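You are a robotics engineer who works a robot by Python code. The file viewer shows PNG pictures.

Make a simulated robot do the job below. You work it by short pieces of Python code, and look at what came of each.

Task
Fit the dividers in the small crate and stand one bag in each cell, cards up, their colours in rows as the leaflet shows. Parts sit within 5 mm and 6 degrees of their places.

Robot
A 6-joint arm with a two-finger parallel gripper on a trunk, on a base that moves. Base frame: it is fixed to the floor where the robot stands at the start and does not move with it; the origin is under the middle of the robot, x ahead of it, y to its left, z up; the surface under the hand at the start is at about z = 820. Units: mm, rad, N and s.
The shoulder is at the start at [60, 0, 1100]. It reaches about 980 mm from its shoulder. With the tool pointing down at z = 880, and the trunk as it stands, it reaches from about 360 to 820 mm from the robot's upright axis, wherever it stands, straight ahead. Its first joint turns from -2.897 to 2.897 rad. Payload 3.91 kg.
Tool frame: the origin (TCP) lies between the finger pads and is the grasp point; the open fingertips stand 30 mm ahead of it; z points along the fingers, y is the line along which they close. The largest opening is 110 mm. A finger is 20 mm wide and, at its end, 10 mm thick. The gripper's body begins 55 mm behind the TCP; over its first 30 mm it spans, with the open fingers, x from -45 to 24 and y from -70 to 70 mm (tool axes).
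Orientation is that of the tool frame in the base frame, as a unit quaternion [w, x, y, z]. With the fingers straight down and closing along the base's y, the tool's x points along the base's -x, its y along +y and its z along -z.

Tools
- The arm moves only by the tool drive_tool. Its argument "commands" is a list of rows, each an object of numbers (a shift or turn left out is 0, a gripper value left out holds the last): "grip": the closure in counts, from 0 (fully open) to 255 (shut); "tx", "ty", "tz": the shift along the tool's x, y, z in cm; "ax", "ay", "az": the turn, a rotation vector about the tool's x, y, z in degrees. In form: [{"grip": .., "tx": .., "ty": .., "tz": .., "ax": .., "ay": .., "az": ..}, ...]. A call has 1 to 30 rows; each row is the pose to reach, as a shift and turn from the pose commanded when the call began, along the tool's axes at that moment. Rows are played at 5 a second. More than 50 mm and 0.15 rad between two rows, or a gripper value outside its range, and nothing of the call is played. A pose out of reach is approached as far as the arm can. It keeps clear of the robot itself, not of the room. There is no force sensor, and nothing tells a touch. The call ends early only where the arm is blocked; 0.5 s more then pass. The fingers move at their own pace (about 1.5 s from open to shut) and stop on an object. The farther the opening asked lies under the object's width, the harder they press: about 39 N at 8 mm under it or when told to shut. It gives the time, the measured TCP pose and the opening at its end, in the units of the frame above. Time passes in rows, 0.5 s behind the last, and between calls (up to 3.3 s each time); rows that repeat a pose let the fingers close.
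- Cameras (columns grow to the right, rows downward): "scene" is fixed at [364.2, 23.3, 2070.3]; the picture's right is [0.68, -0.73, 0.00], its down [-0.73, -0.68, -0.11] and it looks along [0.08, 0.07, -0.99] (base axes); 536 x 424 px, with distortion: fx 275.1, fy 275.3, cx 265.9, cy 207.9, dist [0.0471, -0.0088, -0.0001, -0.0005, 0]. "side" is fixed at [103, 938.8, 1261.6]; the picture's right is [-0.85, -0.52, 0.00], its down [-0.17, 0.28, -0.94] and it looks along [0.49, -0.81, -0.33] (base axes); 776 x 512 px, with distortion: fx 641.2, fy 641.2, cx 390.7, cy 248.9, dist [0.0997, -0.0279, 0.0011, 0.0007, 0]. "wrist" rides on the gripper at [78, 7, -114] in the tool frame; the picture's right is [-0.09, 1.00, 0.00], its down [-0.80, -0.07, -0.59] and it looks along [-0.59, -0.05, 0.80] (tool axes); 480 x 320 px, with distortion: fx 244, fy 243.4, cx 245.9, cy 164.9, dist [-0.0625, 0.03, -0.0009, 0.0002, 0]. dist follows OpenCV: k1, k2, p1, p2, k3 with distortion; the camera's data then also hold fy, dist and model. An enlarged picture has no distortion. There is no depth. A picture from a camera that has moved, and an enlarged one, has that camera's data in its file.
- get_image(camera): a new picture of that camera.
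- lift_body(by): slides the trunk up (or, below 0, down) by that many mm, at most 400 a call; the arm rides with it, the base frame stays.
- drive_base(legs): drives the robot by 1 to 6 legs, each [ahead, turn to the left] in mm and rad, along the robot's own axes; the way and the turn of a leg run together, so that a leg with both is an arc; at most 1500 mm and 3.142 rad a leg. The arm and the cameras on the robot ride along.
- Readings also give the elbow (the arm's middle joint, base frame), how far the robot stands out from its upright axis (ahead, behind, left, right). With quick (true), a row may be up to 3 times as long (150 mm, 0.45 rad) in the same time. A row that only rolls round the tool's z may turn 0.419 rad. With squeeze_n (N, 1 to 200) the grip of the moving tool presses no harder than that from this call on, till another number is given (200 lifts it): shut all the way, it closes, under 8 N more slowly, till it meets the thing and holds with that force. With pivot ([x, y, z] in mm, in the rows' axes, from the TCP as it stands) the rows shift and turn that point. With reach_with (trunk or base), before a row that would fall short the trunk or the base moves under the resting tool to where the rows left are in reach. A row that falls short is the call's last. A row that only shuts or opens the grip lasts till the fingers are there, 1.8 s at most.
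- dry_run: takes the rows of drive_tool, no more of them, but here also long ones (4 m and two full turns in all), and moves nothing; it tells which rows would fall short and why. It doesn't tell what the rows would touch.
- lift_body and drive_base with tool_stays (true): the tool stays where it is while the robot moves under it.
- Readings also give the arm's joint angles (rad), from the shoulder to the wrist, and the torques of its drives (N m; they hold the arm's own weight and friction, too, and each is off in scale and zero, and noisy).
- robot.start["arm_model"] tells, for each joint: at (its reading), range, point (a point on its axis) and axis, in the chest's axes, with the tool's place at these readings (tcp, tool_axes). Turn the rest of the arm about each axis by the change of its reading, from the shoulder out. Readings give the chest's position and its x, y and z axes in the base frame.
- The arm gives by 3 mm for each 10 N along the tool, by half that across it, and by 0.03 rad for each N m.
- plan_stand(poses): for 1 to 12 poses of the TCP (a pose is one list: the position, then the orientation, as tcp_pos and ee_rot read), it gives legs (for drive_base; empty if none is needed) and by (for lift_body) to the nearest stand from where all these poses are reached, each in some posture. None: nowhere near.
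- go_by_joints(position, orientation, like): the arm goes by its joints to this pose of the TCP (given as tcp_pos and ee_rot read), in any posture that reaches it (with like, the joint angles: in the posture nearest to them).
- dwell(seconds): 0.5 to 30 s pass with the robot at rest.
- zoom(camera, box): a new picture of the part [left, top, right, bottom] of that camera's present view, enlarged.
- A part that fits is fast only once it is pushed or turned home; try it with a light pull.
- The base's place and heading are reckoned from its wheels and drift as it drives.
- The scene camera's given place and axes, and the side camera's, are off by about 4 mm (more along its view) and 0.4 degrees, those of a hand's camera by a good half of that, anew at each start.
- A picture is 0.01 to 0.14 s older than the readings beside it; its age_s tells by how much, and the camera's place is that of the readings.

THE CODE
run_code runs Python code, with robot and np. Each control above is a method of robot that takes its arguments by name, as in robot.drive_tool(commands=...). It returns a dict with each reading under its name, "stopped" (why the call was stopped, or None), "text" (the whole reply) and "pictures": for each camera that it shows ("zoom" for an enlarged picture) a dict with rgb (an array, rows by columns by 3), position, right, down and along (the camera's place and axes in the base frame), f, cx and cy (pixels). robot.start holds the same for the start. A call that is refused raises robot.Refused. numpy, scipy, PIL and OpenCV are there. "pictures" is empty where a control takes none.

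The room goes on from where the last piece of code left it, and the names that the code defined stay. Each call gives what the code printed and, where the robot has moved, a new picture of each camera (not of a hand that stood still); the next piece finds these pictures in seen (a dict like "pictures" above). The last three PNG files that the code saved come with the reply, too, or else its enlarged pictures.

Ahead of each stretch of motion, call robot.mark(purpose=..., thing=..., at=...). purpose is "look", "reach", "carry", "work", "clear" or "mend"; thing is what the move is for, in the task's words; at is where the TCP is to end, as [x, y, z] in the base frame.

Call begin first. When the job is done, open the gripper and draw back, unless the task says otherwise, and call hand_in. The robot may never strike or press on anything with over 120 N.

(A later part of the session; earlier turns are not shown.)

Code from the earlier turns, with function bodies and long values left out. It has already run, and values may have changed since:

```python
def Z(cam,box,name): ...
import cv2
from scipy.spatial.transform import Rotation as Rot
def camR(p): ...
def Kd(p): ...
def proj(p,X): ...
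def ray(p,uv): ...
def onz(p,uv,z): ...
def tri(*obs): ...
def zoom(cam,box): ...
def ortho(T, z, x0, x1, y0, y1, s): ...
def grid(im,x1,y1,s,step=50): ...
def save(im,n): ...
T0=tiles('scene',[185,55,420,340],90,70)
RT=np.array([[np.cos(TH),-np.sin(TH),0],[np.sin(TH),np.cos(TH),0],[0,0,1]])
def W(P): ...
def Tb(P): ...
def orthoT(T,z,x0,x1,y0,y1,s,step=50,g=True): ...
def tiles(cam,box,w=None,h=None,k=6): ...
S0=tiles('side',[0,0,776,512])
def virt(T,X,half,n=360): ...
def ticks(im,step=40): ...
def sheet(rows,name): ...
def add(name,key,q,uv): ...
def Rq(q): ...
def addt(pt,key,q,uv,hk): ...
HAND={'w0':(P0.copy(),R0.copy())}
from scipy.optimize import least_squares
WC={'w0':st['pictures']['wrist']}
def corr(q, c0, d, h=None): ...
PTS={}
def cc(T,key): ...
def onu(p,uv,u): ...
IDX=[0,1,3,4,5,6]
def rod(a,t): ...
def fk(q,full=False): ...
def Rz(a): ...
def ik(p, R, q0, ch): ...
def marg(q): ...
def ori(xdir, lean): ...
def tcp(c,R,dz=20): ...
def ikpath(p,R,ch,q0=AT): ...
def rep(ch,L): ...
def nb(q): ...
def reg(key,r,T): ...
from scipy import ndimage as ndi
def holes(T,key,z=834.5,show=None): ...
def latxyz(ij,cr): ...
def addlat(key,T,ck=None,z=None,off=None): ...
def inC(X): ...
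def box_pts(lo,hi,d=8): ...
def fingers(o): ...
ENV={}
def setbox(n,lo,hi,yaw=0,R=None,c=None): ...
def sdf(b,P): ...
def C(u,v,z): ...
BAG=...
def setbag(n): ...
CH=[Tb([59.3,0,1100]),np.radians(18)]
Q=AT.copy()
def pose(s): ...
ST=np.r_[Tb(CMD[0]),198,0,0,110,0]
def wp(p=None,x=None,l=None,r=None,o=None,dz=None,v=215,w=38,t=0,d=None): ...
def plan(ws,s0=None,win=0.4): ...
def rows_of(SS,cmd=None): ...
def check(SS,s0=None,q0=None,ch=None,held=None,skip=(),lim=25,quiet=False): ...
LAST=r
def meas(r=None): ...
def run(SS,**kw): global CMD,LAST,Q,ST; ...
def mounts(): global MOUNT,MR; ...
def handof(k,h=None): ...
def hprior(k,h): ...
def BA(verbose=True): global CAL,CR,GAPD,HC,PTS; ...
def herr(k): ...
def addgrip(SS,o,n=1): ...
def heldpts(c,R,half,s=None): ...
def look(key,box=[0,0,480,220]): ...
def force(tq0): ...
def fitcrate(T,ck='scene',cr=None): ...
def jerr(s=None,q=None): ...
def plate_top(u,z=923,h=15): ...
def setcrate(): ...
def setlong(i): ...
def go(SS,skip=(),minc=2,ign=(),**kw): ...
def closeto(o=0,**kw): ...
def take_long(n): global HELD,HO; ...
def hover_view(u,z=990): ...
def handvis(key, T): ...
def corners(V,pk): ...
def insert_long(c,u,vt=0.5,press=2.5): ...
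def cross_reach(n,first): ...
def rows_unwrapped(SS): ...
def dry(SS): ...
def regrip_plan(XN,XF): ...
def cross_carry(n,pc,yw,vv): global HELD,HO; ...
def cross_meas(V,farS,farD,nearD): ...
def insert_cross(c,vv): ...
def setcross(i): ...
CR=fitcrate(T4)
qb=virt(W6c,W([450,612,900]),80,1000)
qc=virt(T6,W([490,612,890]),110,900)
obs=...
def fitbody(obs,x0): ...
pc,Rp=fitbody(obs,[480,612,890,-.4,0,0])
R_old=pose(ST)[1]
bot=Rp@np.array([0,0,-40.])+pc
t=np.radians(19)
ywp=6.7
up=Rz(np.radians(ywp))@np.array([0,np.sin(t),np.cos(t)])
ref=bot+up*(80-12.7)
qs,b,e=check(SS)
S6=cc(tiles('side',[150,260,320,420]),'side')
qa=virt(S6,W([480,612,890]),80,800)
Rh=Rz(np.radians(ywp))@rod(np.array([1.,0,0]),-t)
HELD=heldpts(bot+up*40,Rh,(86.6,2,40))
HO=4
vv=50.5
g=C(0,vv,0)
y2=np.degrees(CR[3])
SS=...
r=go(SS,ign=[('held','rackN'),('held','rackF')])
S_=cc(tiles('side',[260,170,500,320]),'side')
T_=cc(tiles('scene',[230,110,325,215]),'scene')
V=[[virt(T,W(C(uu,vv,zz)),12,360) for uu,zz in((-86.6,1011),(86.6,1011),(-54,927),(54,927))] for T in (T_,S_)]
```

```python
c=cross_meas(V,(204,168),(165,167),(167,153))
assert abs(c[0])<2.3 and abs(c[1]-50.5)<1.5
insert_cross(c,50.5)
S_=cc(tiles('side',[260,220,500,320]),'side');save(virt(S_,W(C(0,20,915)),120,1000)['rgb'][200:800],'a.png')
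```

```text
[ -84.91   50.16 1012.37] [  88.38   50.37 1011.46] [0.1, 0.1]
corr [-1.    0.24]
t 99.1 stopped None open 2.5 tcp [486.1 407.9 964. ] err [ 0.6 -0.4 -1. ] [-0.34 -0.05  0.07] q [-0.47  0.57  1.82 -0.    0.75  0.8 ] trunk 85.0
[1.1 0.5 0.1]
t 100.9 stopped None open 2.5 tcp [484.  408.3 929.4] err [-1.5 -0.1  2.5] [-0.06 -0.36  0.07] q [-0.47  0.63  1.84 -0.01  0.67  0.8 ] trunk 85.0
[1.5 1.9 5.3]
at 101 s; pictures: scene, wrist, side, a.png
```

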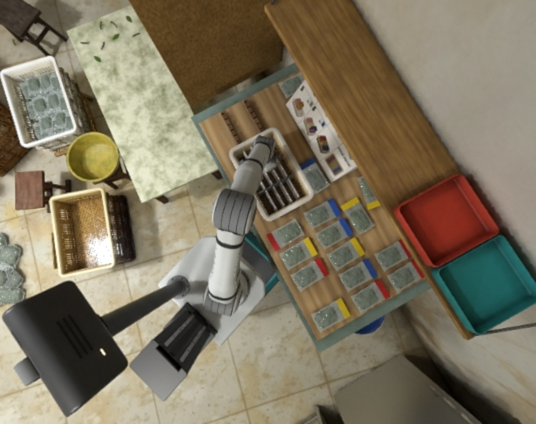

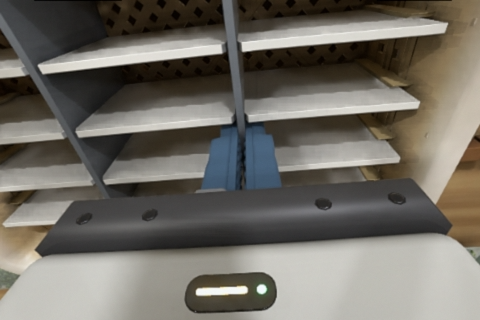

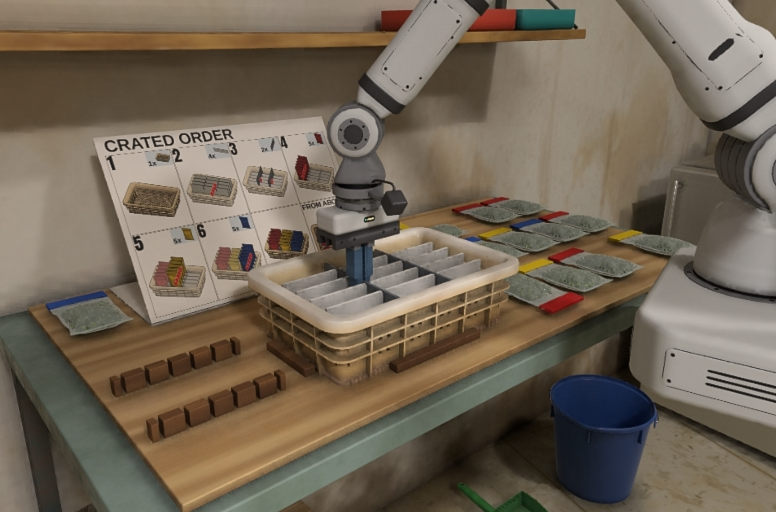

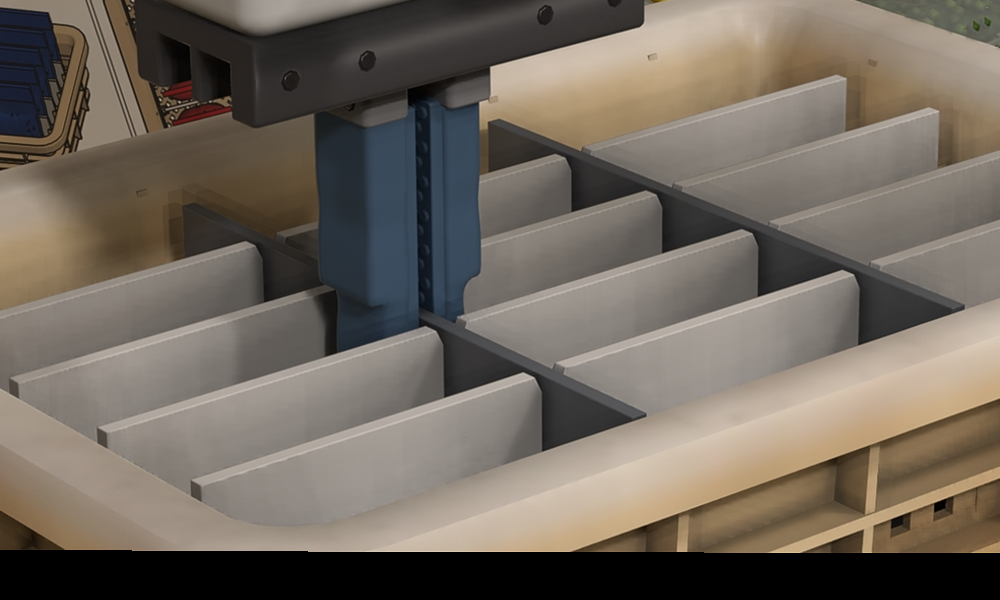

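```python
setcross(1)
def colmask(im,col):
    h=cv2.cvtColor(im,cv2.COLOR_RGB2HSV);H_,S_,V_=h[...,0].astype(int),h[...,1],h[...,2]
    if col=='R': return ((H_<6)|(H_>172))&(S_>140)&(V_>45)
    if col=='Y': return (H_>=21)&(H_<=30)&(S_>185)&(V_>70)
    return (H_>100)&(H_<122)&(S_>125)&(V_>35)
def card(T,n,z=846.3,at=None,R=62,show=None):
    u,v,a=at or BAG[n];s=4
    im=orthoT(T,z,u-R,u+R,v-R,v+R,s,g=False);m=colmask(im,n[0])
    m=ndi.binary_opening(m,iterations=2);lab,k=ndi.label(m)
    if k==0: return None
    cs=np.array(ndi.center_of_mass(m,lab,range(1,k+1)));ar=ndi.sum(m,lab,range(1,k+1));i=np.argmin(np.linalg.norm(cs-R*s,axis=1)+1e4*(ar<3000))
    yy,xx=np.nonzero(ndi.binary_fill_holes(lab==i+1));P=np.c_[u+R-yy/s,v+R-xx/s]
    best=None
    for an in np.arange(a-25,a+25,0.1):
        d=np.array([np.cos(np.radians(an)),np.sin(np.radians(an))]);x=P@d;w=x.var()
        if best is None or w<best[0]: best=(w,an)
    an=best[1];d=np.array([np.cos(np.radians(an)),np.sin(np.radians(an))]);e=np.array([-d[1],d[0]])
    x=np.percentile(P@d,[0.5,99.5]);y=np.percentile(P@e,[0.2,99.8]);c=d*x.mean()+e*y.mean()
    return dict(c=c.round(1),a=round(an,1),h=round(x[1]-x[0],1),w=round(y[1]-y[0],1),fill=round(len(P)/s/s/(x[1]-x[0])/(y[1]-y[0]),2),x=x,y=y)
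TS=cc(tiles('scene',[255,150,425,335]),'scene')
for n in BAG:
    if n=='B5': continue
    k=card(TS,n);print(n,k and {a:b for a,b in k.items() if a not in 'xy'})
S7=cc(tiles('side',[590,215,720,280]),'side');qa=virt(S7,W([415,-286,845]),85,1000);save(ticks(qa['rgb'][330:670]),'a.png')
qb=virt(TS,W([415,-286,845]),95,700);save(ticks(qb['rgb']),'b.png')
sv=(HELD,HO);HELD=None
for a_,ro,dzt in((25,0,310),(30,0,330),(25,0,350),(20,0,290),(30,-180,330)):
    SS=plan([wp(p=[450,300,1100+dzt-150],dz=20),wp(p=[353,103,847+dzt],x=180,l=a_,r=ro,o=92,w=60)])
    q,e=ikpath(*pose(SS[-1]),CH);print(a_,ro,dzt,q[IDX].round(2),end=' ');dry(SS[::2] if len(SS)%2 else SS[1::2])
```

```text
R1 {'c': array([483.1, -93.9]), 'a': np.float64(1.4), 'h': np.float64(25.7), 'w': np.float64(83.9), 'fill': np.float64(1.01)}
R2 {'c': array([352.6, 103.3]), 'a': np.float64(180.3), 'h': np.float64(25.3), 'w': np.float64(83.5), 'fill': np.float64(1.01)}
R3 {'c': array([ 661. , -298.9]), 'a': np.float64(0.2), 'h': np.float64(25.8), 'w': np.float64(84.2), 'fill': np.float64(1.01)}
R4 {'c': array([ 836.8, -202.1]), 'a': np.float64(-1.0), 'h': np.float64(15.8), 'w': np.float64(84.3), 'fill': np.float64(0.98)}
R5 {'c': array([ 836. , -300.6]), 'a': np.float64(-0.2), 'h': np.float64(15.8), 'w': np.float64(84.7), 'fill': np.float64(1.0)}
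Y1 {'c': array([484.3,   4.4]), 'a': np.float64(0.1), 'h': np.float64(24.8), 'w': np.float64(84.7), 'fill': np.float64(0.99)}
Y2 {'c': array([663.3, -95.8]), 'a': np.float64(1.3), 'h': np.float64(25.0), 'w': np.float64(84.8), 'fill': np.float64(1.01)}
Y3 {'c': array([ 474.4, -284.6]), 'a': np.float64(-2.1), 'h': np.float64(24.8), 'w': np.float64(84.2), 'fill': np.float64(1.01)}
Y4 {'c': array([732.9,  81.1]), 'a': np.float64(90.5), 'h': np.float64(25.5), 'w': np.float64(85.3), 'fill': np.float64(1.0)}
Y5 {'c': array([820.7,  25.9]), 'a': np.float64(-102.7), 'h': np.float64(25.8), 'w': np.float64(56.8), 'fill': np.float64(0.96)}
B1 {'c': array([665. , 101.1]), 'a': np.float64(-2.6), 'h': np.float64(25.8), 'w': np.float64(83.0), 'fill': np.float64(1.01)}
B2 {'c': array([664. ,   2.6]), 'a': np.float64(-0.6), 'h': np.float64(25.9), 'w': np.float64(83.1), 'fill': np.float64(1.01)}
B3 {'c': array([ 662. , -200.3]), 'a': np.float64(-1.6), 'h': np.float64(25.4), 'w': np.float64(83.5), 'fill': np.float64(1.01)}
B4 {'c': array([661.5, 331.7]), 'a': np.float64(91.6), 'h': np.float64(24.3), 'w': np.float64(70.9), 'fill': np.float64(1.01)}
25 0 310 [-0.12 -0.62  2.53 -0.24  0.85  0.55] would fall short: row 9 (row 9: the arm would meet the robot's body; short by 19.0 mm and 0.035 rad; the last pose is in reach with the trunk moved by -400.0 mm; with reach_with the robot looks for a place from which the rows are in reach)
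30 0 330 [-0.17 -0.68  2.52 -0.31  0.85  0.63] would fall short: row 9 (row 9: the arm would meet the robot's body; short by 34.0 mm and 0.07 rad; the last pose is in reach with the trunk moved by -400.0 mm; with reach_with the robot looks for a place from which the rows are in reach)
25 0 350 [-0.12 -0.65  2.43 -0.22  0.97  0.52] would fall short: row 9 (row 9: the arm would meet the robot's body; short by 26.0 mm and 0.052 rad; the last pose is in reach with the trunk moved by 50.0 mm; with reach_with the robot looks for a place from which the rows are in reach)
20 0 290 [-0.07 -0.56  2.53 -0.17  0.85  0.48] every row is in reach
30 -180 330 [-0.17 -0.68  2.52 -0.31  0.85 -2.51] would fall short: row 13, 14 (row 13: the arm would meet the robot's body; short by 17.0 mm and 0.209 rad; the last pose is in reach with the trunk moved by -400.0 mm; with reach_with the robot looks for a place from which the rows are in reach)
at 101 s; pictures: scene, wrist, side, a.png, b.png
```

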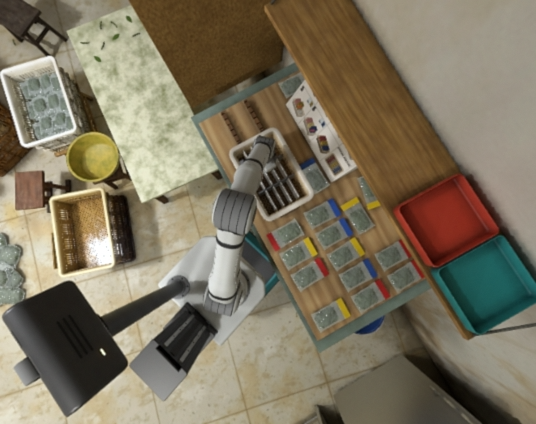

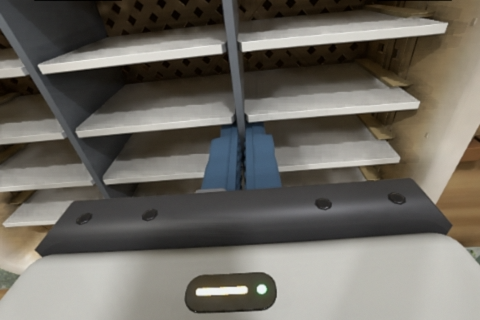

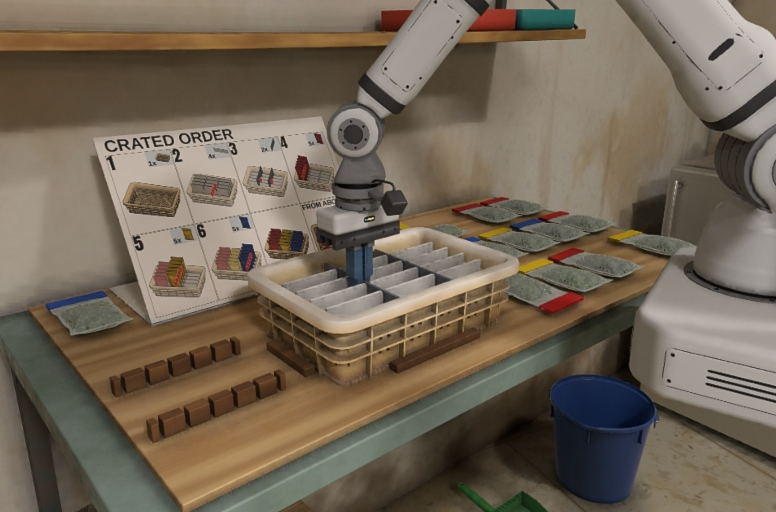

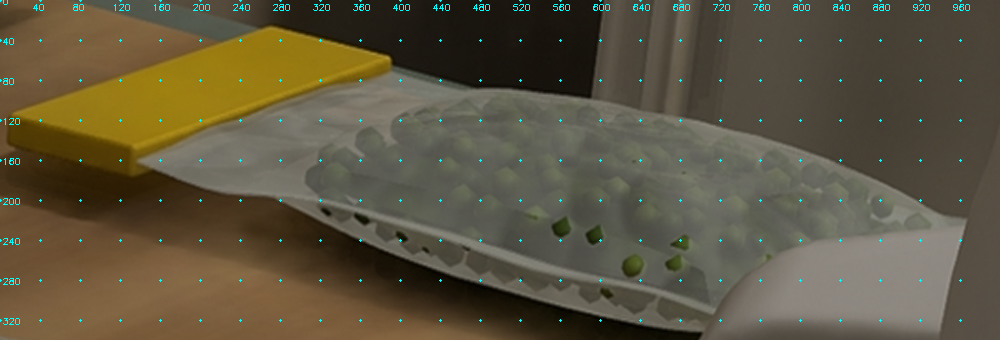

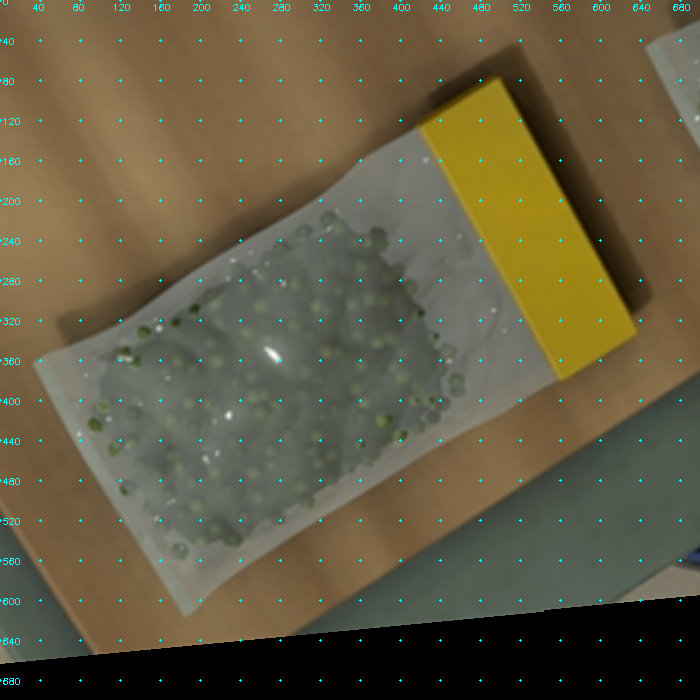

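```python
Sc=cc(S0,'side');Tc=cc(T0,'scene')
P_=[W([350,-243,845]),W([346,-327,845]),W([358,-55,845]),W([358,-138,845])]
V=[[virt(T,X,20,360) for X in P_] for T in (Tc,Sc)];sheet(V,'a.png')
qa=virt(Sc,W([415,-286,845]),85,1200);save(ticks(qa['rgb'])[380:820],'b.png')
for n in sorted(PTS):
    if n[0] in 'RY': print(n,Tb(PTS[n]).round(1))
```

```text
R1fl [494.2 -52.2 845. ]
R1fr [ 496.5 -136.   844.7]
R1nl [468.9 -52.6 845.8]
R1nr [ 471.3 -136.7  845.4]
R2fl [365.3 145.1 845.7]
R2fr [365.6  61.6 845.8]
R2nl [340.  145.3 844.8]
R2nr [340.4  61.5 844.7]
Y1fl [496.2  46.  846.8]
Y1fr [496.  -37.7 844.7]
Y1nl [471.6  46.2 845.6]
Y1nr [471.  -37.5 845.6]
Y2fl [674.8 -54.7 844.4]
Y2fr [ 676.7 -138.   844.8]
Y2nl [648.7 -55.  845.4]
Y2nr [ 651.6 -138.4  845.5]
at 101 s; pictures: a.png, b.png
```

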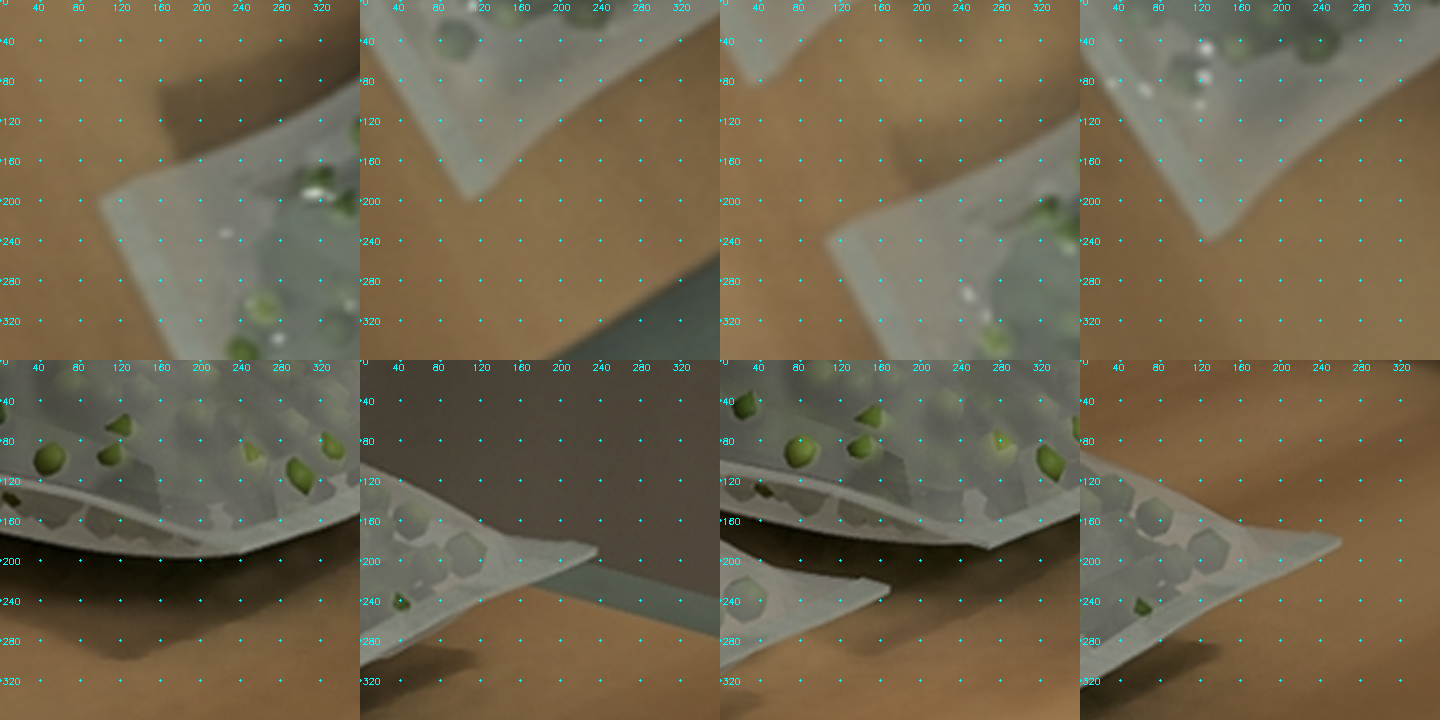

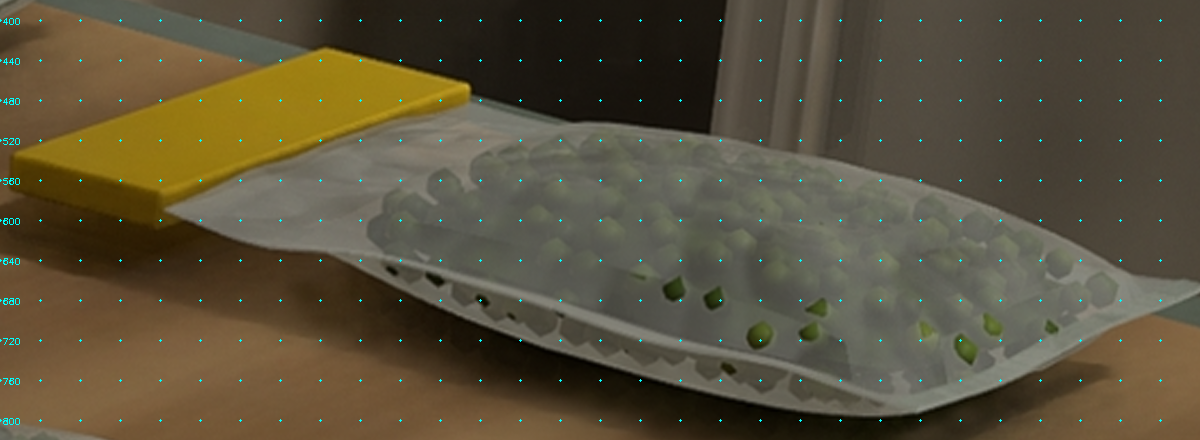

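```python
for i,(a_,b_) in enumerate([((98,201),(240,192)),((108,203),(239,191)),((103,237),(270,187)),((129,243),(263,181))]):
    X,e=tri((V[0][i],a_),(V[1][i],b_));print(Tb(X).round(1),e)
for n in BAG:
    if n in('B5','Y5','B4'): continue
    k=card(TS,n,z=845.3);c=k['c'].copy()
    if n in('R4','R5'): c[0]=k['x'][0]+12.5+c[0]-k['x'].mean()
    BAG[n]=(float(c[0]),float(c[1]),float(k['a']))
print(BAG)
def setbag(n):
    u,v,a=BAG[n];R=Rz(np.radians(a));ENV[n]=(np.array([u,v,844.5])+R@[-84,0,0],np.array([46,42.,12.5]),R);ENV[n+'c']=(np.array([u,v,842.7])+R@[-13,0,0],np.array([25.5,42,2.7]),R)
for n in BAG: setbag(n)
```

```text
[ 341.  -239.6  846.7] [0.1, 0.1]
[ 337.7 -324.3  846.4] [0.2, 0.2]
[347.3 -56.  846.9] [0.2, 0.2]
[ 349.4 -141.   846.5] [0.2, 0.2]
{'R1': (483.3, -94.1, 1.4), 'R2': (352.7, 103.3, 180.3), 'R3': (661.3, -299.3, 0.2), 'R4': (841.8846959412188, -202.4, -1.1), 'R5': (840.8707523074536, -300.9, -0.2), 'Y1': (484.4, 4.1, 0.1), 'Y2': (663.6, -96.0, 1.4), 'Y3': (474.5, -285.0, -2.1), 'Y4': (733.3, 81.0, 90.5), 'Y5': (833, 25, -99), 'B1': (665.3, 101.1, -2.6), 'B2': (664.3, 2.5, -0.6), 'B3': (662.2, -200.5, -1.6), 'B4': (655, 332, 90), 'B5': (862, 685, 0)}
at 101 s; pictures: none, as the robot has not moved
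```

```python
HELD=None;HO=None
def griprow(o):
    s=ST.copy();s[6]=o;return s
s1=griprow(18)
SS=np.vstack([[s1],plan([wp(d=[0,0,75],v=170,o=30)],s0=s1)])
robot.mark(purpose='clear',thing='cross divider',at=W(pose(SS[-1])[0]).tolist())
r=go(SS,ign=[('fing','X1')])
robot.mark(purpose='reach',thing='red bag',at=W([345,103,867]).tolist())
def trunk(by):
    global LAST,Q
    r=robot.lift_body(by=by,tool_stays=True);LAST=r;Q=np.array(r['joint angles'])
    CH[0][2]=1185-r['trunk travel left (down, up)'][1]
    pm,Rm=meas(r);p,R=pose(ST)
    print('t',r['time'],r['stopped'],'trunk z',CH[0][2],'err',(pm-p).round(1),np.degrees(Rot.from_matrix(Rm@R.T).as_rotvec()).round(2),'jerr',jerr(),r['chest position'])
    return r
r=trunk(-290)
W7=look('w7');addlat('w7',W7);handvis('w7',W7)
```

```text
rows 6 ik err 0.0 joint margin 0.72 max dq/row 0.06 min|q6| 0.67 min q4 1.81 end q [-0.47  0.51  1.81  0.    0.82  0.8 ]
  near: fing-X1 2@0, fing-D1 5@2, fing-D2 7@2
t 103.2 stopped None open 29.8 tcp [ 485.8  408.4 1000.7] err [ 0.2  0.1 -1.2] [0.23 0.03 0.07] q [-0.47  0.51  1.8   0.    0.82  0.79] trunk 85.0
t 108.0 None trunk z 810.0 err [ 0.2  2.7 -1.4] [0.23 0.03 0.07] jerr [-0.6  0.6  4.8  3.  -7.9  1. ] [59.2, 1.2, 811.2]
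w7 cam in tool [  78.7    5.9 -115.7] [[-0.0885, 0.9961, 0.0002], [-0.8014, -0.0712, -0.5939], [-0.5915, -0.0529, 0.8046]]
lattice w7 22 of 26 shift mm 1.6 0.8
hand - commanded (array([ 0.15,  1.99, -0.4 ]), array([ 0.21, -0.03,  0.05])) in crate [  -0.88   52.72 1001.48]
at 108 s; pictures: scene, wrist, side, 646_zoom.png, 647_zoom.png, 648_zoom.png
```

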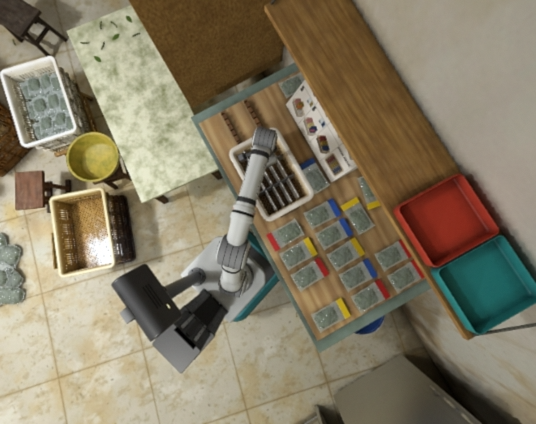

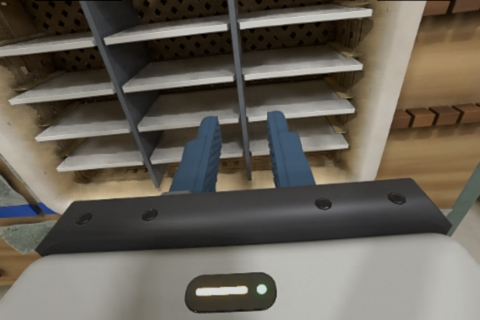

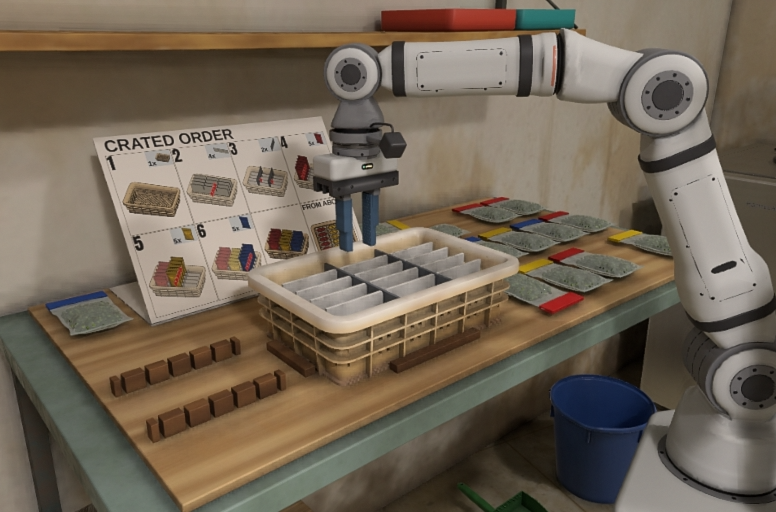

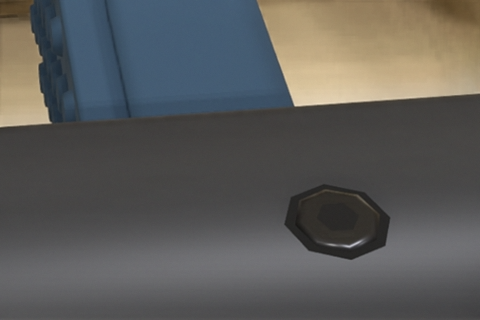

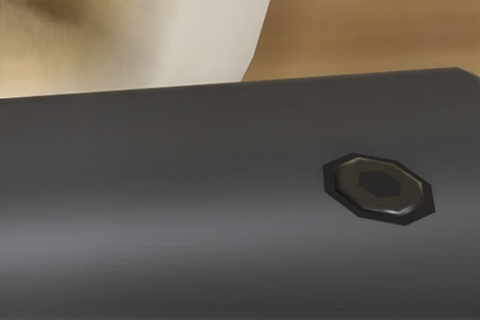

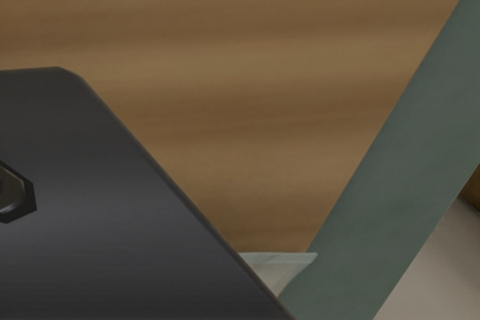

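```python
ZC=842.5
def dzfor(a): 
    a=np.radians(abs(a));return 30-(7.7-10*np.sin(a))/np.cos(a)
u,v,an=BAG['R2'];a_=20
SS=plan([wp(p=[420,150,975],x=180.3,l=12,o=88,dz=dzfor(a_)),wp(p=[u+2,v,ZC+70],l=a_),wp(p=[u,v,ZC+26],v=120)])
assert dry(SS)
r=go(SS);print(jerr())
NW=[8]
def cardrel(n,show='a.png',at=None,z=845.3):
    # card centre minus the hand's reference point, both by the wrist camera's own reading
    key='w%d'%NW[0];NW[0]+=1
    T=[zoom('wrist',b) for b in([110,0,250,93],[230,0,370,93],[110,70,250,163],[230,70,370,163],[110,130,250,223],[230,130,370,223])]
    WC[key]=nb(T[0]);HAND[key]=(np.array(LAST['tcp_pos']),Rq(LAST['ee_rot']))
    HC[key]=least_squares(lambda h:hprior(key,h),np.zeros(6),x_scale=[1,1,1,.002,.002,.002]).x
    p,R=handof(key);p=Tb(p);R=RT.T@R;ref=p+R[:,2]*ST[7]
    Tc_=cc(T,key);k=card(Tc_,n,z=z,at=at);u,v,_=at or BAG[n]
    if show: save(orthoT(Tc_,z,u-50,u+50,v-75,v+75,5,10),show)
    yaw=np.degrees(np.arctan2(R[0,1],-R[1,1]))
    print(n,{a:b for a,b in k.items() if a not in 'xy'},'hand ref',ref.round(1),'cmd',ST[:3].round(1),'card-hand',(k['c']-ref[:2]).round(1),'hand yaw',round(yaw%180,1))
    del WC[key],HAND[key],HC[key]
    return k,ref
k,ref=cardrel('R2')
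```

```text
would fall short: row 9, 10, 11, 12, 13 (row 9: the arm would meet the robot's body; short by 29.0 mm and 0.035 rad; no clear posture reaches the last pose from here; it does with the base -100.0 mm ahead and 0.0 to the left; it does with the tool turned by [-0.471, 0.157, -0.175] rad about the base axes; with reach_with the robot looks for a place from which the rows are in reach)
Traceback (most recent call last):
  File "code59", line 7, in <module>
    assert dry(SS)
           ~~~^^^^
AssertionError
at 108 s; pictures: scene, wrist, side
```

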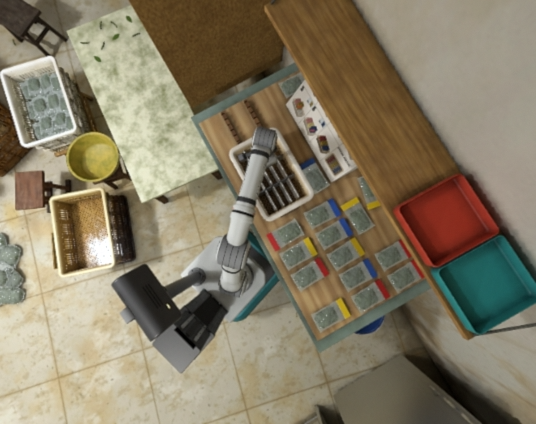

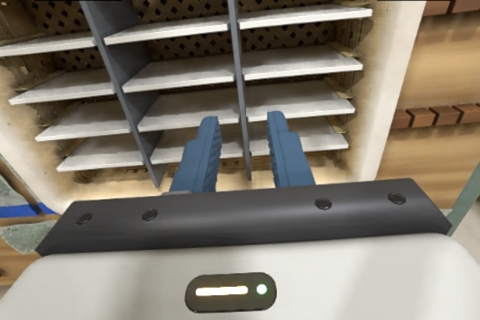

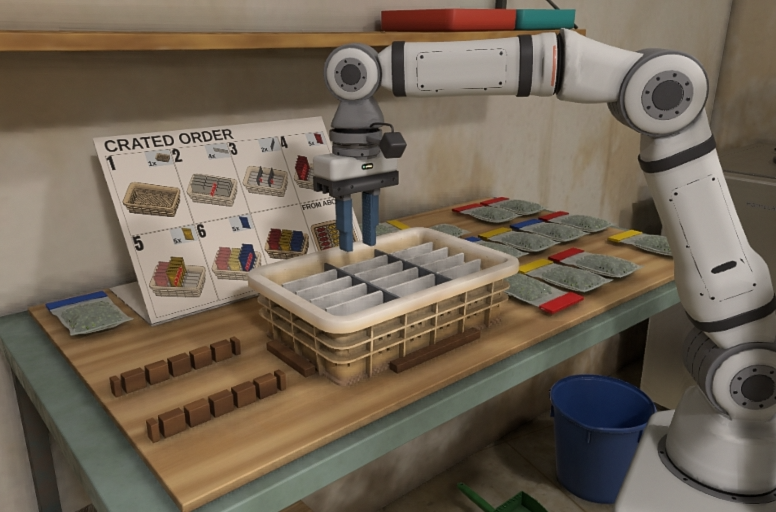

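```python
for a_ in (20,18,16,14,12,10,6):
    for h in (0,26):
        SS=plan([wp(p=[450,130,960],x=180.3,l=0,o=88,dz=dzfor(a_)),wp(p=[u+25,v,ZC+50],l=a_*.6),wp(p=[u,v,ZC+h],l=a_,v=120)])
        q=check(SS,quiet=True)[0][-1];print(a_,h,q[IDX].round(2),end=' ');print(robot.dry_run(commands=rows_unwrapped(SS))['text'][:110])
```

```text
20 0 [-0.08 -0.56  2.54 -0.17  0.85  0.48] would fall short: row 11, 12, 13, 14 (row 11: the arm would meet the robot's body; short by 27.0 mm and 0.052 
20 26 [-0.08 -0.59  2.47 -0.16  0.94  0.46] would fall short: row 11, 12, 13 (row 11: the arm would meet the robot's body; short by 32.0 mm and 0.087 rad;
18 0 [-0.06 -0.54  2.52 -0.15  0.88  0.45] would fall short: row 11, 12, 13, 14 (row 11: the arm would meet the robot's body; short by 22.0 mm and 0.035 
18 26 [-0.06 -0.57  2.46 -0.14  0.96  0.43] would fall short: row 11, 12, 13 (row 11: the arm would meet the robot's body; short by 28.0 mm and 0.07 rad; 
16 0 [-0.05 -0.52  2.5  -0.12  0.9   0.42] would fall short: row 11, 12, 13, 14 (row 11: the arm would meet the robot's body; short by 17.0 mm and 0.035 
16 26 [-0.05 -0.54  2.44 -0.12  0.99  0.41] would fall short: row 11, 12, 13 (row 11: the arm would meet the robot's body; short by 23.0 mm and 0.052 rad;
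14 0 [-0.03 -0.5   2.48 -0.1   0.93  0.39] would fall short: row 11, 12, 13, 14 (row 11: the arm would meet the robot's body; short by 10.0 mm and 0.017 
14 26 [-0.03 -0.52  2.42 -0.1   1.01  0.38] would fall short: row 11, 12, 13 (row 11: the arm would meet the robot's body; short by 18.0 mm and 0.035 rad;
12 0 [-0.02 -0.48  2.47 -0.08  0.96  0.37] would fall short: row 12, 13, 14 (row 12: the arm would meet the robot's body; short by 27.0 mm and 0.035 rad;
12 26 [-0.02 -0.5   2.41 -0.08  1.04  0.36] would fall short: row 11, 12, 13 (row 11: the arm would meet the robot's body; short by 13.0 mm and 0.017 rad;
10 0 [-0.01 -0.46  2.45 -0.06  0.98  0.35] would fall short: row 12, 13, 14 (row 12: the arm would meet the robot's body; short by 19.0 mm and 0.017 rad;
10 26 [-0.01 -0.48  2.39 -0.06  1.06  0.34] would fall short: row 11, 12, 13 (row 11: the arm would meet the robot's body; short by 6.0 mm and 0.017 rad; 
6 0 [ 0.02 -0.41  2.42 -0.04  1.03  0.31] would fall short: row 13, 14 (row 13: the arm would meet the robot's body; short by 10.0 mm and 0.0 rad; the l
6 26 [ 0.02 -0.44  2.36 -0.03  1.12  0.31] would fall short: row 12, 13 (row 12: the arm would meet the robot's body; short by 9.0 mm and 0.017 rad; the
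at 108 s; pictures: scene, wrist, side
```

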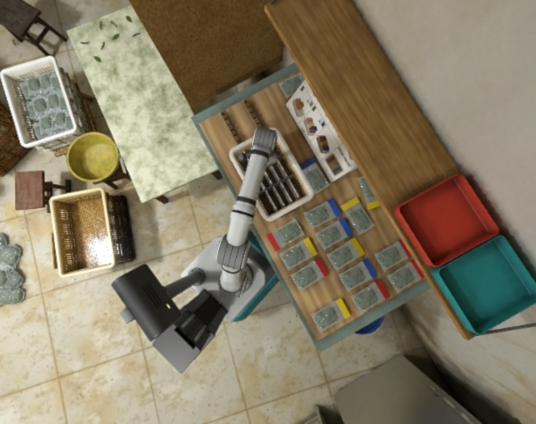

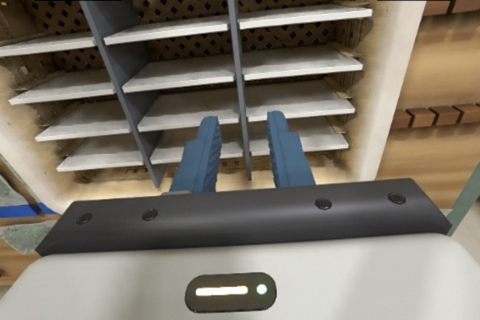

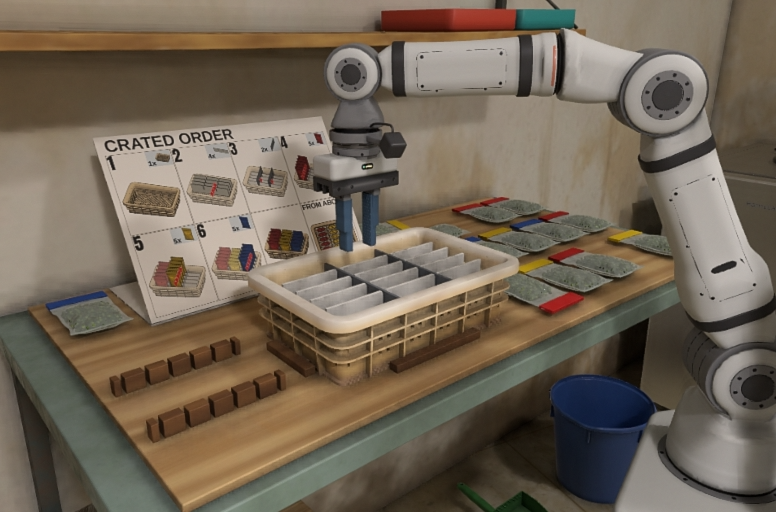

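```python
VROW=dict(R=97.8,Y=0.3,B=-97.2)
ZS=978.0
def bagpts(n,s):
    u,v,a=BAG[n];R=Rz(np.radians(a));Rt_=R@rod(np.array([0,1.,0]),np.radians(1.75));p,Rh=pose(s)
    P=np.vstack([box_pts((-38,-42,-2.7),(12.5,42,2.7)),box_pts((-112,-42,-13),(-50,42,13)),box_pts((-135,-42.5,-1),(-112,42.5,1))])
    return (P@Rt_.T+[u,v,ZC]-p)@Rh
u,v,an=BAG['R2']
for a_ in (4,3,2,0):
    dz=dzfor(a_)
    S1=plan([wp(p=[425,125,965],x=180.3,l=0,o=88,dz=dz),wp(p=[u+14,v,ZC+45],l=a_*.6),wp(p=[u+4,v,ZC+24],l=a_,v=90)])
    S2=plan([wp(p=[u,v,ZC],v=60)],s0=S1[-1]);g=C(72,VROW['R'],0);y2=np.degrees(CR[3])
    S3=plan([wp(d=[14,0,42],v=110),wp(p=[440,150,1010],l=15,r=-35,w=60),wp(p=[g[0],g[1],ZS+118],x=180+y2,l=91.75-a_,r=-180,w=60),wp(p=[g[0],g[1],ZS+95],v=100)],s0=S2[-1])
    S4=plan([wp(p=[g[0],g[1],ZS],v=90)],s0=S3[-1])
    print(a_,len(S1),len(S3),robot.dry_run(commands=rows_unwrapped(np.vstack([S1,S2])))['text'][:120],'|',robot.dry_run(commands=rows_unwrapped(np.vstack([S1[::3],S2[-1:],S3[:6],S3[6::2],S4[-1:]])))['text'][:120])
q=check(np.vstack([S1,S2]))[0][-1]
q=check(np.vstack([S3,S4]),s0=S2[-1],q0=q,held=bagpts('R2',S2[-1]),skip=('R2','R2c'))[0];print(q[::3][:,IDX].round(2))
```

```text
4 13 23 every row is in reach | every row is in reach
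3 13 23 every row is in reach | every row is in reach
2 13 23 every row is in reach | every row is in reach
0 13 23 every row is in reach | every row is in reach
rows 18 ik err 0.0 joint margin 0.19 max dq/row 0.12 min|q6| 1.11 min q4 1.34 end q [ 0.04 -0.35  2.37 -0.    1.11  0.27]
  near: fing-R2c 2@15, fing-board 3@17, fing-Y1 3@13, body-rimR 7@15, body-rimN 7@17, fing-rimR 8@8, fing-rimN 10@8, fing-table 14@17, fing-R2 22@11
rows 31 ik err 0.0 joint margin 0.21 max dq/row 0.14 min|q6| 0.96 min q4 1.78 end q [-0.78  0.33  1.93 -1.9   1.24 -0.82]
  near: arm-rimN -10@30, body-rimL -4@30, held-rimR -2@4, held-board 2@0, body-rimN 2@30, held-D3 3@30, held-X1 3@30, fing-Y1 3@1, fing-rimR 4@4, fing-rimN 5@4, fing-board 5@0, body-X1 6@30, body-D0 6@30, body-rimR 7@1, body-D1 7@30, held-rimF 9@26, held-rimL 12@24, held-table 13@0, arm-rimL 13@30, held-Y1 15@1, held-Y1c 15@0, fing-table 16@0, held-rimN 17@4, body-D2 21@30, held-D2 22@18, arm-X1 33@30
[[ 0.04 -0.35  2.36 -0.    1.13  0.26]
 [ 0.02 -0.34  2.17 -0.02  1.25  0.14]
 [-0.12 -0.3   1.92 -0.13  1.26 -0.22]
 [-0.36 -0.29  1.91 -0.4   1.08 -0.42]
 [-0.56 -0.21  1.92 -0.79  0.97 -0.56]
 [-0.7  -0.08  1.9  -1.22  0.97 -0.7 ]
 [-0.76  0.09  1.83 -1.6   1.07 -0.93]
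 [-0.78  0.22  1.79 -1.81  1.16 -1.08]
 [-0.78  0.23  1.82 -1.83  1.18 -1.03]
 [-0.78  0.29  1.9  -1.88  1.21 -0.9 ]
 [-0.78  0.33  1.93 -1.9   1.24 -0.82]]
at 108 s; pictures: scene, wrist, side
```

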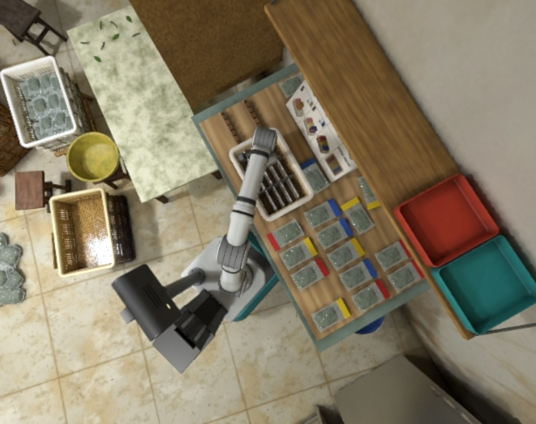

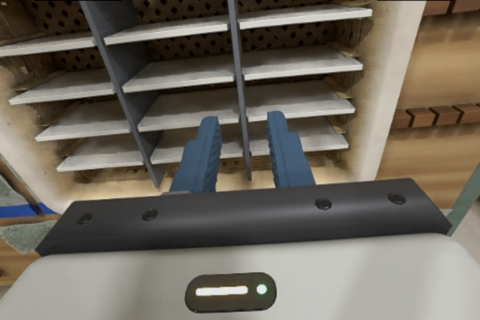

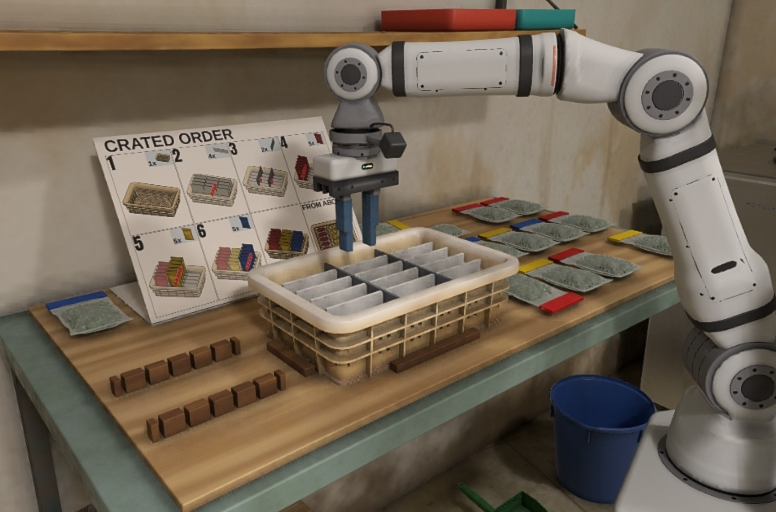

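```python
a_=5;dz=dzfor(a_)
S1=plan([wp(p=[440,140,985],x=180.3,l=0,o=88,dz=dz),wp(p=[u+40,v-2,950],l=0),wp(p=[u+14,v,ZC+45],l=a_*.6),wp(p=[u+5,v,ZC+24],l=a_,v=90)])
S2=plan([wp(p=[u,v,ZC],v=60)],s0=S1[-1]);g=C(72,VROW['R'],0);y2=np.degrees(CR[3])
def r2carry(s0): return plan([wp(d=[16,-2,40],l=3,v=110),wp(p=[420,100,975],l=8,r=-3,w=60),wp(p=[470,230,1060],l=40,r=-75,w=60),wp(p=[g[0],g[1],ZS+118],x=180+y2,l=91.75-a_,r=-180,w=60),wp(p=[g[0],g[1],ZS+95],v=100)],s0=s0)
S3=r2carry(S2[-1]);S4=plan([wp(p=[g[0],g[1],ZS+12],v=90)],s0=S3[-1])
ok=dry(np.vstack([S1,S2])) and dry(np.vstack([S1[::3],S2[-1:],S3[:6],S3[6::2],S4[-1:]]))
q=check(np.vstack([S1,S2]))[0][-1]
q=check(np.vstack([S3,S4]),s0=S2[-1],q0=q,held=bagpts('R2',S2[-1]),skip=('R2','R2c'))[0]
NW=[8]
def cardrel(n,show='a.png',at=None,z=845.3):
    key='w%d'%NW[0];NW[0]+=1
    T=[zoom('wrist',[x,y,x+150,y+100]) for x in(105,235) for y in(0,65,130)]
    WC[key]=nb(T[0]);HAND[key]=(np.array(LAST['tcp_pos']),Rq(LAST['ee_rot']))
    HC[key]=least_squares(lambda h:hprior(key,h),np.zeros(6),x_scale=[1,1,1,.002,.002,.002]).x
    p,R=handof(key);p=Tb(p);R=RT.T@R;ref=p+R[:,2]*ST[7]
    Tc_=cc(T,key);k=card(Tc_,n,z=z,at=at);u,v,_=at or BAG[n]
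    if show: save(orthoT(Tc_,z,u-50,u+50,v-75,v+75,5,10),show)
    yaw=np.degrees(np.arctan2(R[0,1],-R[1,1]))
    print(n,{a:b for a,b in k.items() if a not in 'xy'},'hand ref',ref.round(1),'cmd',ST[:3].round(1),'card-hand',(k['c']-ref[:2]).round(1),'hand yaw',round((yaw+90)%180-90,1))
    del WC[key],HAND[key],HC[key]
    return k,ref
if ok:
    r=go(S1,minc=3);print(jerr());k,ref=cardrel('R2')
```

```text
would fall short: row 12, 13, 14, 15, 16, 17, 18 (row 12: the arm would meet the robot's body; short by 4.0 mm and 0.0 rad; another posture of the arm reaches the last pose; with reach_with the robot looks for a place from which the rows are in reach)
rows 18 ik err 0.0 joint margin 0.15 max dq/row 0.13 min|q6| 1.05 min q4 1.34 end q [ 0.02 -0.4   2.41 -0.03  1.05  0.3 ]
  near: fing-R2c 2@15, fing-board 3@17, fing-Y1 3@14, body-rimR 7@15, body-rimN 7@17, fing-rimN 14@14, fing-rimR 14@14, fing-table 14@17, fing-R2 22@11
rows 31 ik err 0.0 joint margin 0.17 max dq/row 0.13 min|q6| 0.98 min q4 1.74 end q [-0.78  0.28  1.9  -1.8   1.16 -0.93]
  near: held-board 2@0, fing-Y1 2@1, held-D3 3@30, held-X1 3@30, fing-board 5@0, body-rimR 7@0, body-rimN 8@0, held-rimF 9@28, held-rimL 12@26, held-table 13@0, fing-rimN 14@0, fing-rimR 14@0, held-Y1 15@1, held-Y1c 15@1, fing-table 16@0, body-rimL 17@30, arm-rimN 17@30, arm-rimL 33@30
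at 108 s; pictures: scene, wrist, side
```

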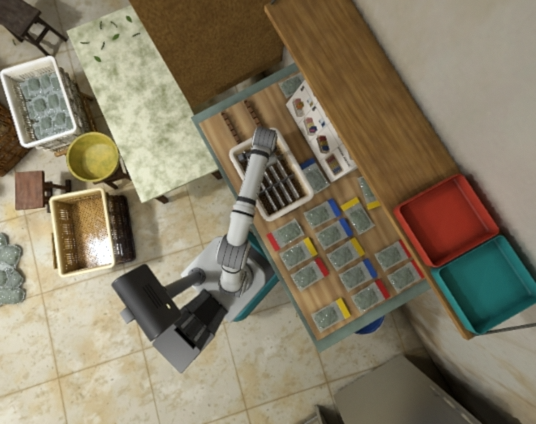

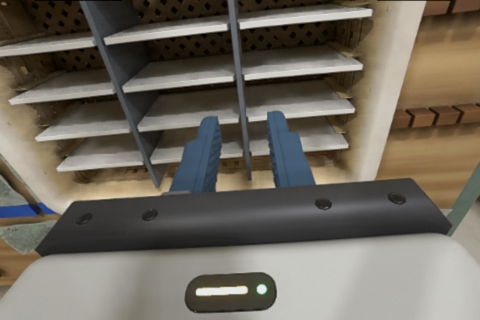

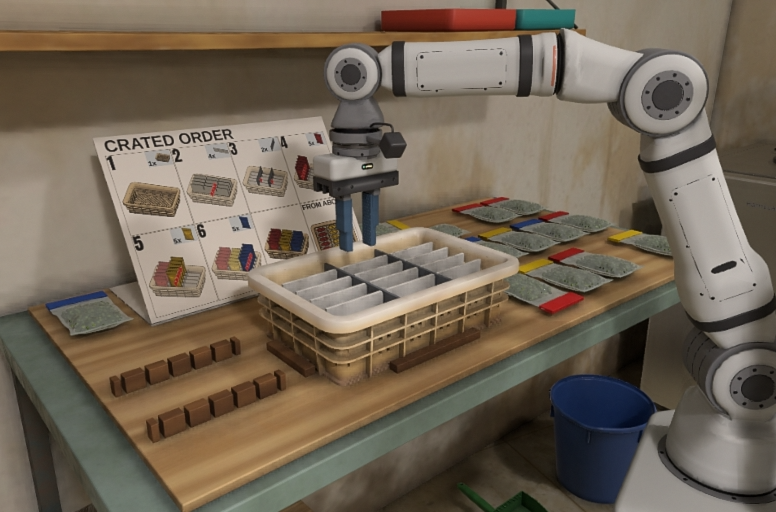

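```python
a_=3;dz=dzfor(a_)
S1=plan([wp(p=[440,140,985],x=180.3,l=0,o=88,dz=dz),wp(p=[u+42,v-2,950],l=0),wp(p=[u+14,v,ZC+45],l=1),wp(p=[u+5,v,ZC+24],l=2.5,v=90)])
S2=plan([wp(p=[u,v,ZC],l=a_,v=60)],s0=S1[-1])
def r2carry(s0): return plan([wp(d=[16,0,38],l=2,v=110),wp(p=[425,100,975],l=7,r=-3,w=60),wp(p=[470,230,1060],l=40,r=-75,w=60),wp(p=[g[0],g[1],ZS+118],x=180+y2,l=91.75-a_,r=-180,w=60),wp(p=[g[0],g[1],ZS+95],v=100)],s0=s0)
S3=r2carry(S2[-1]);S4=plan([wp(p=[g[0],g[1],ZS+12],v=90)],s0=S3[-1])
ok=dry(np.vstack([S1,S2])) and dry(np.vstack([S1[::3],S2[-1:],S3[:6],S3[6::2],S4[-1:]]))
if ok:
    r=go(S1,minc=3);print(jerr());k,ref=cardrel('R2')
```

```text
every row is in reach
every row is in reach
rows 13 ik err 0.0 joint margin 0.23 max dq/row 0.13 min|q6| 1.15 min q4 1.33 end q [ 0.04 -0.38  2.33 -0.01  1.15  0.28]
  near: fing-Y1 4@12, fing-R2c 14@12, fing-rimN 14@12, fing-rimR 14@12, body-rimN 14@12, body-rimR 14@12, fing-R2 22@11
t 110.9 stopped None open 87.0 tcp [355.8 105.8 890.8] err [-0.9  2.5  1.5] [ 0.01  0.18 -0.13] q [ 0.03 -0.38  2.33 -0.01  1.15  0.29] trunk 375.0
[-7.7  0.6  3.1  2.8 -3.3  9.8]
R2 {'c': array([382.5, 100.6]), 'a': np.float64(180.6), 'h': np.float64(28.6), 'w': np.float64(83.6), 'fill': np.float64(1.01)} hand ref [356.5 106.  867.5] cmd [357.7 103.3 866.5] card-hand [26.  -5.4] hand yaw 0.2
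at 111 s; pictures: scene, wrist, side, a.png
```

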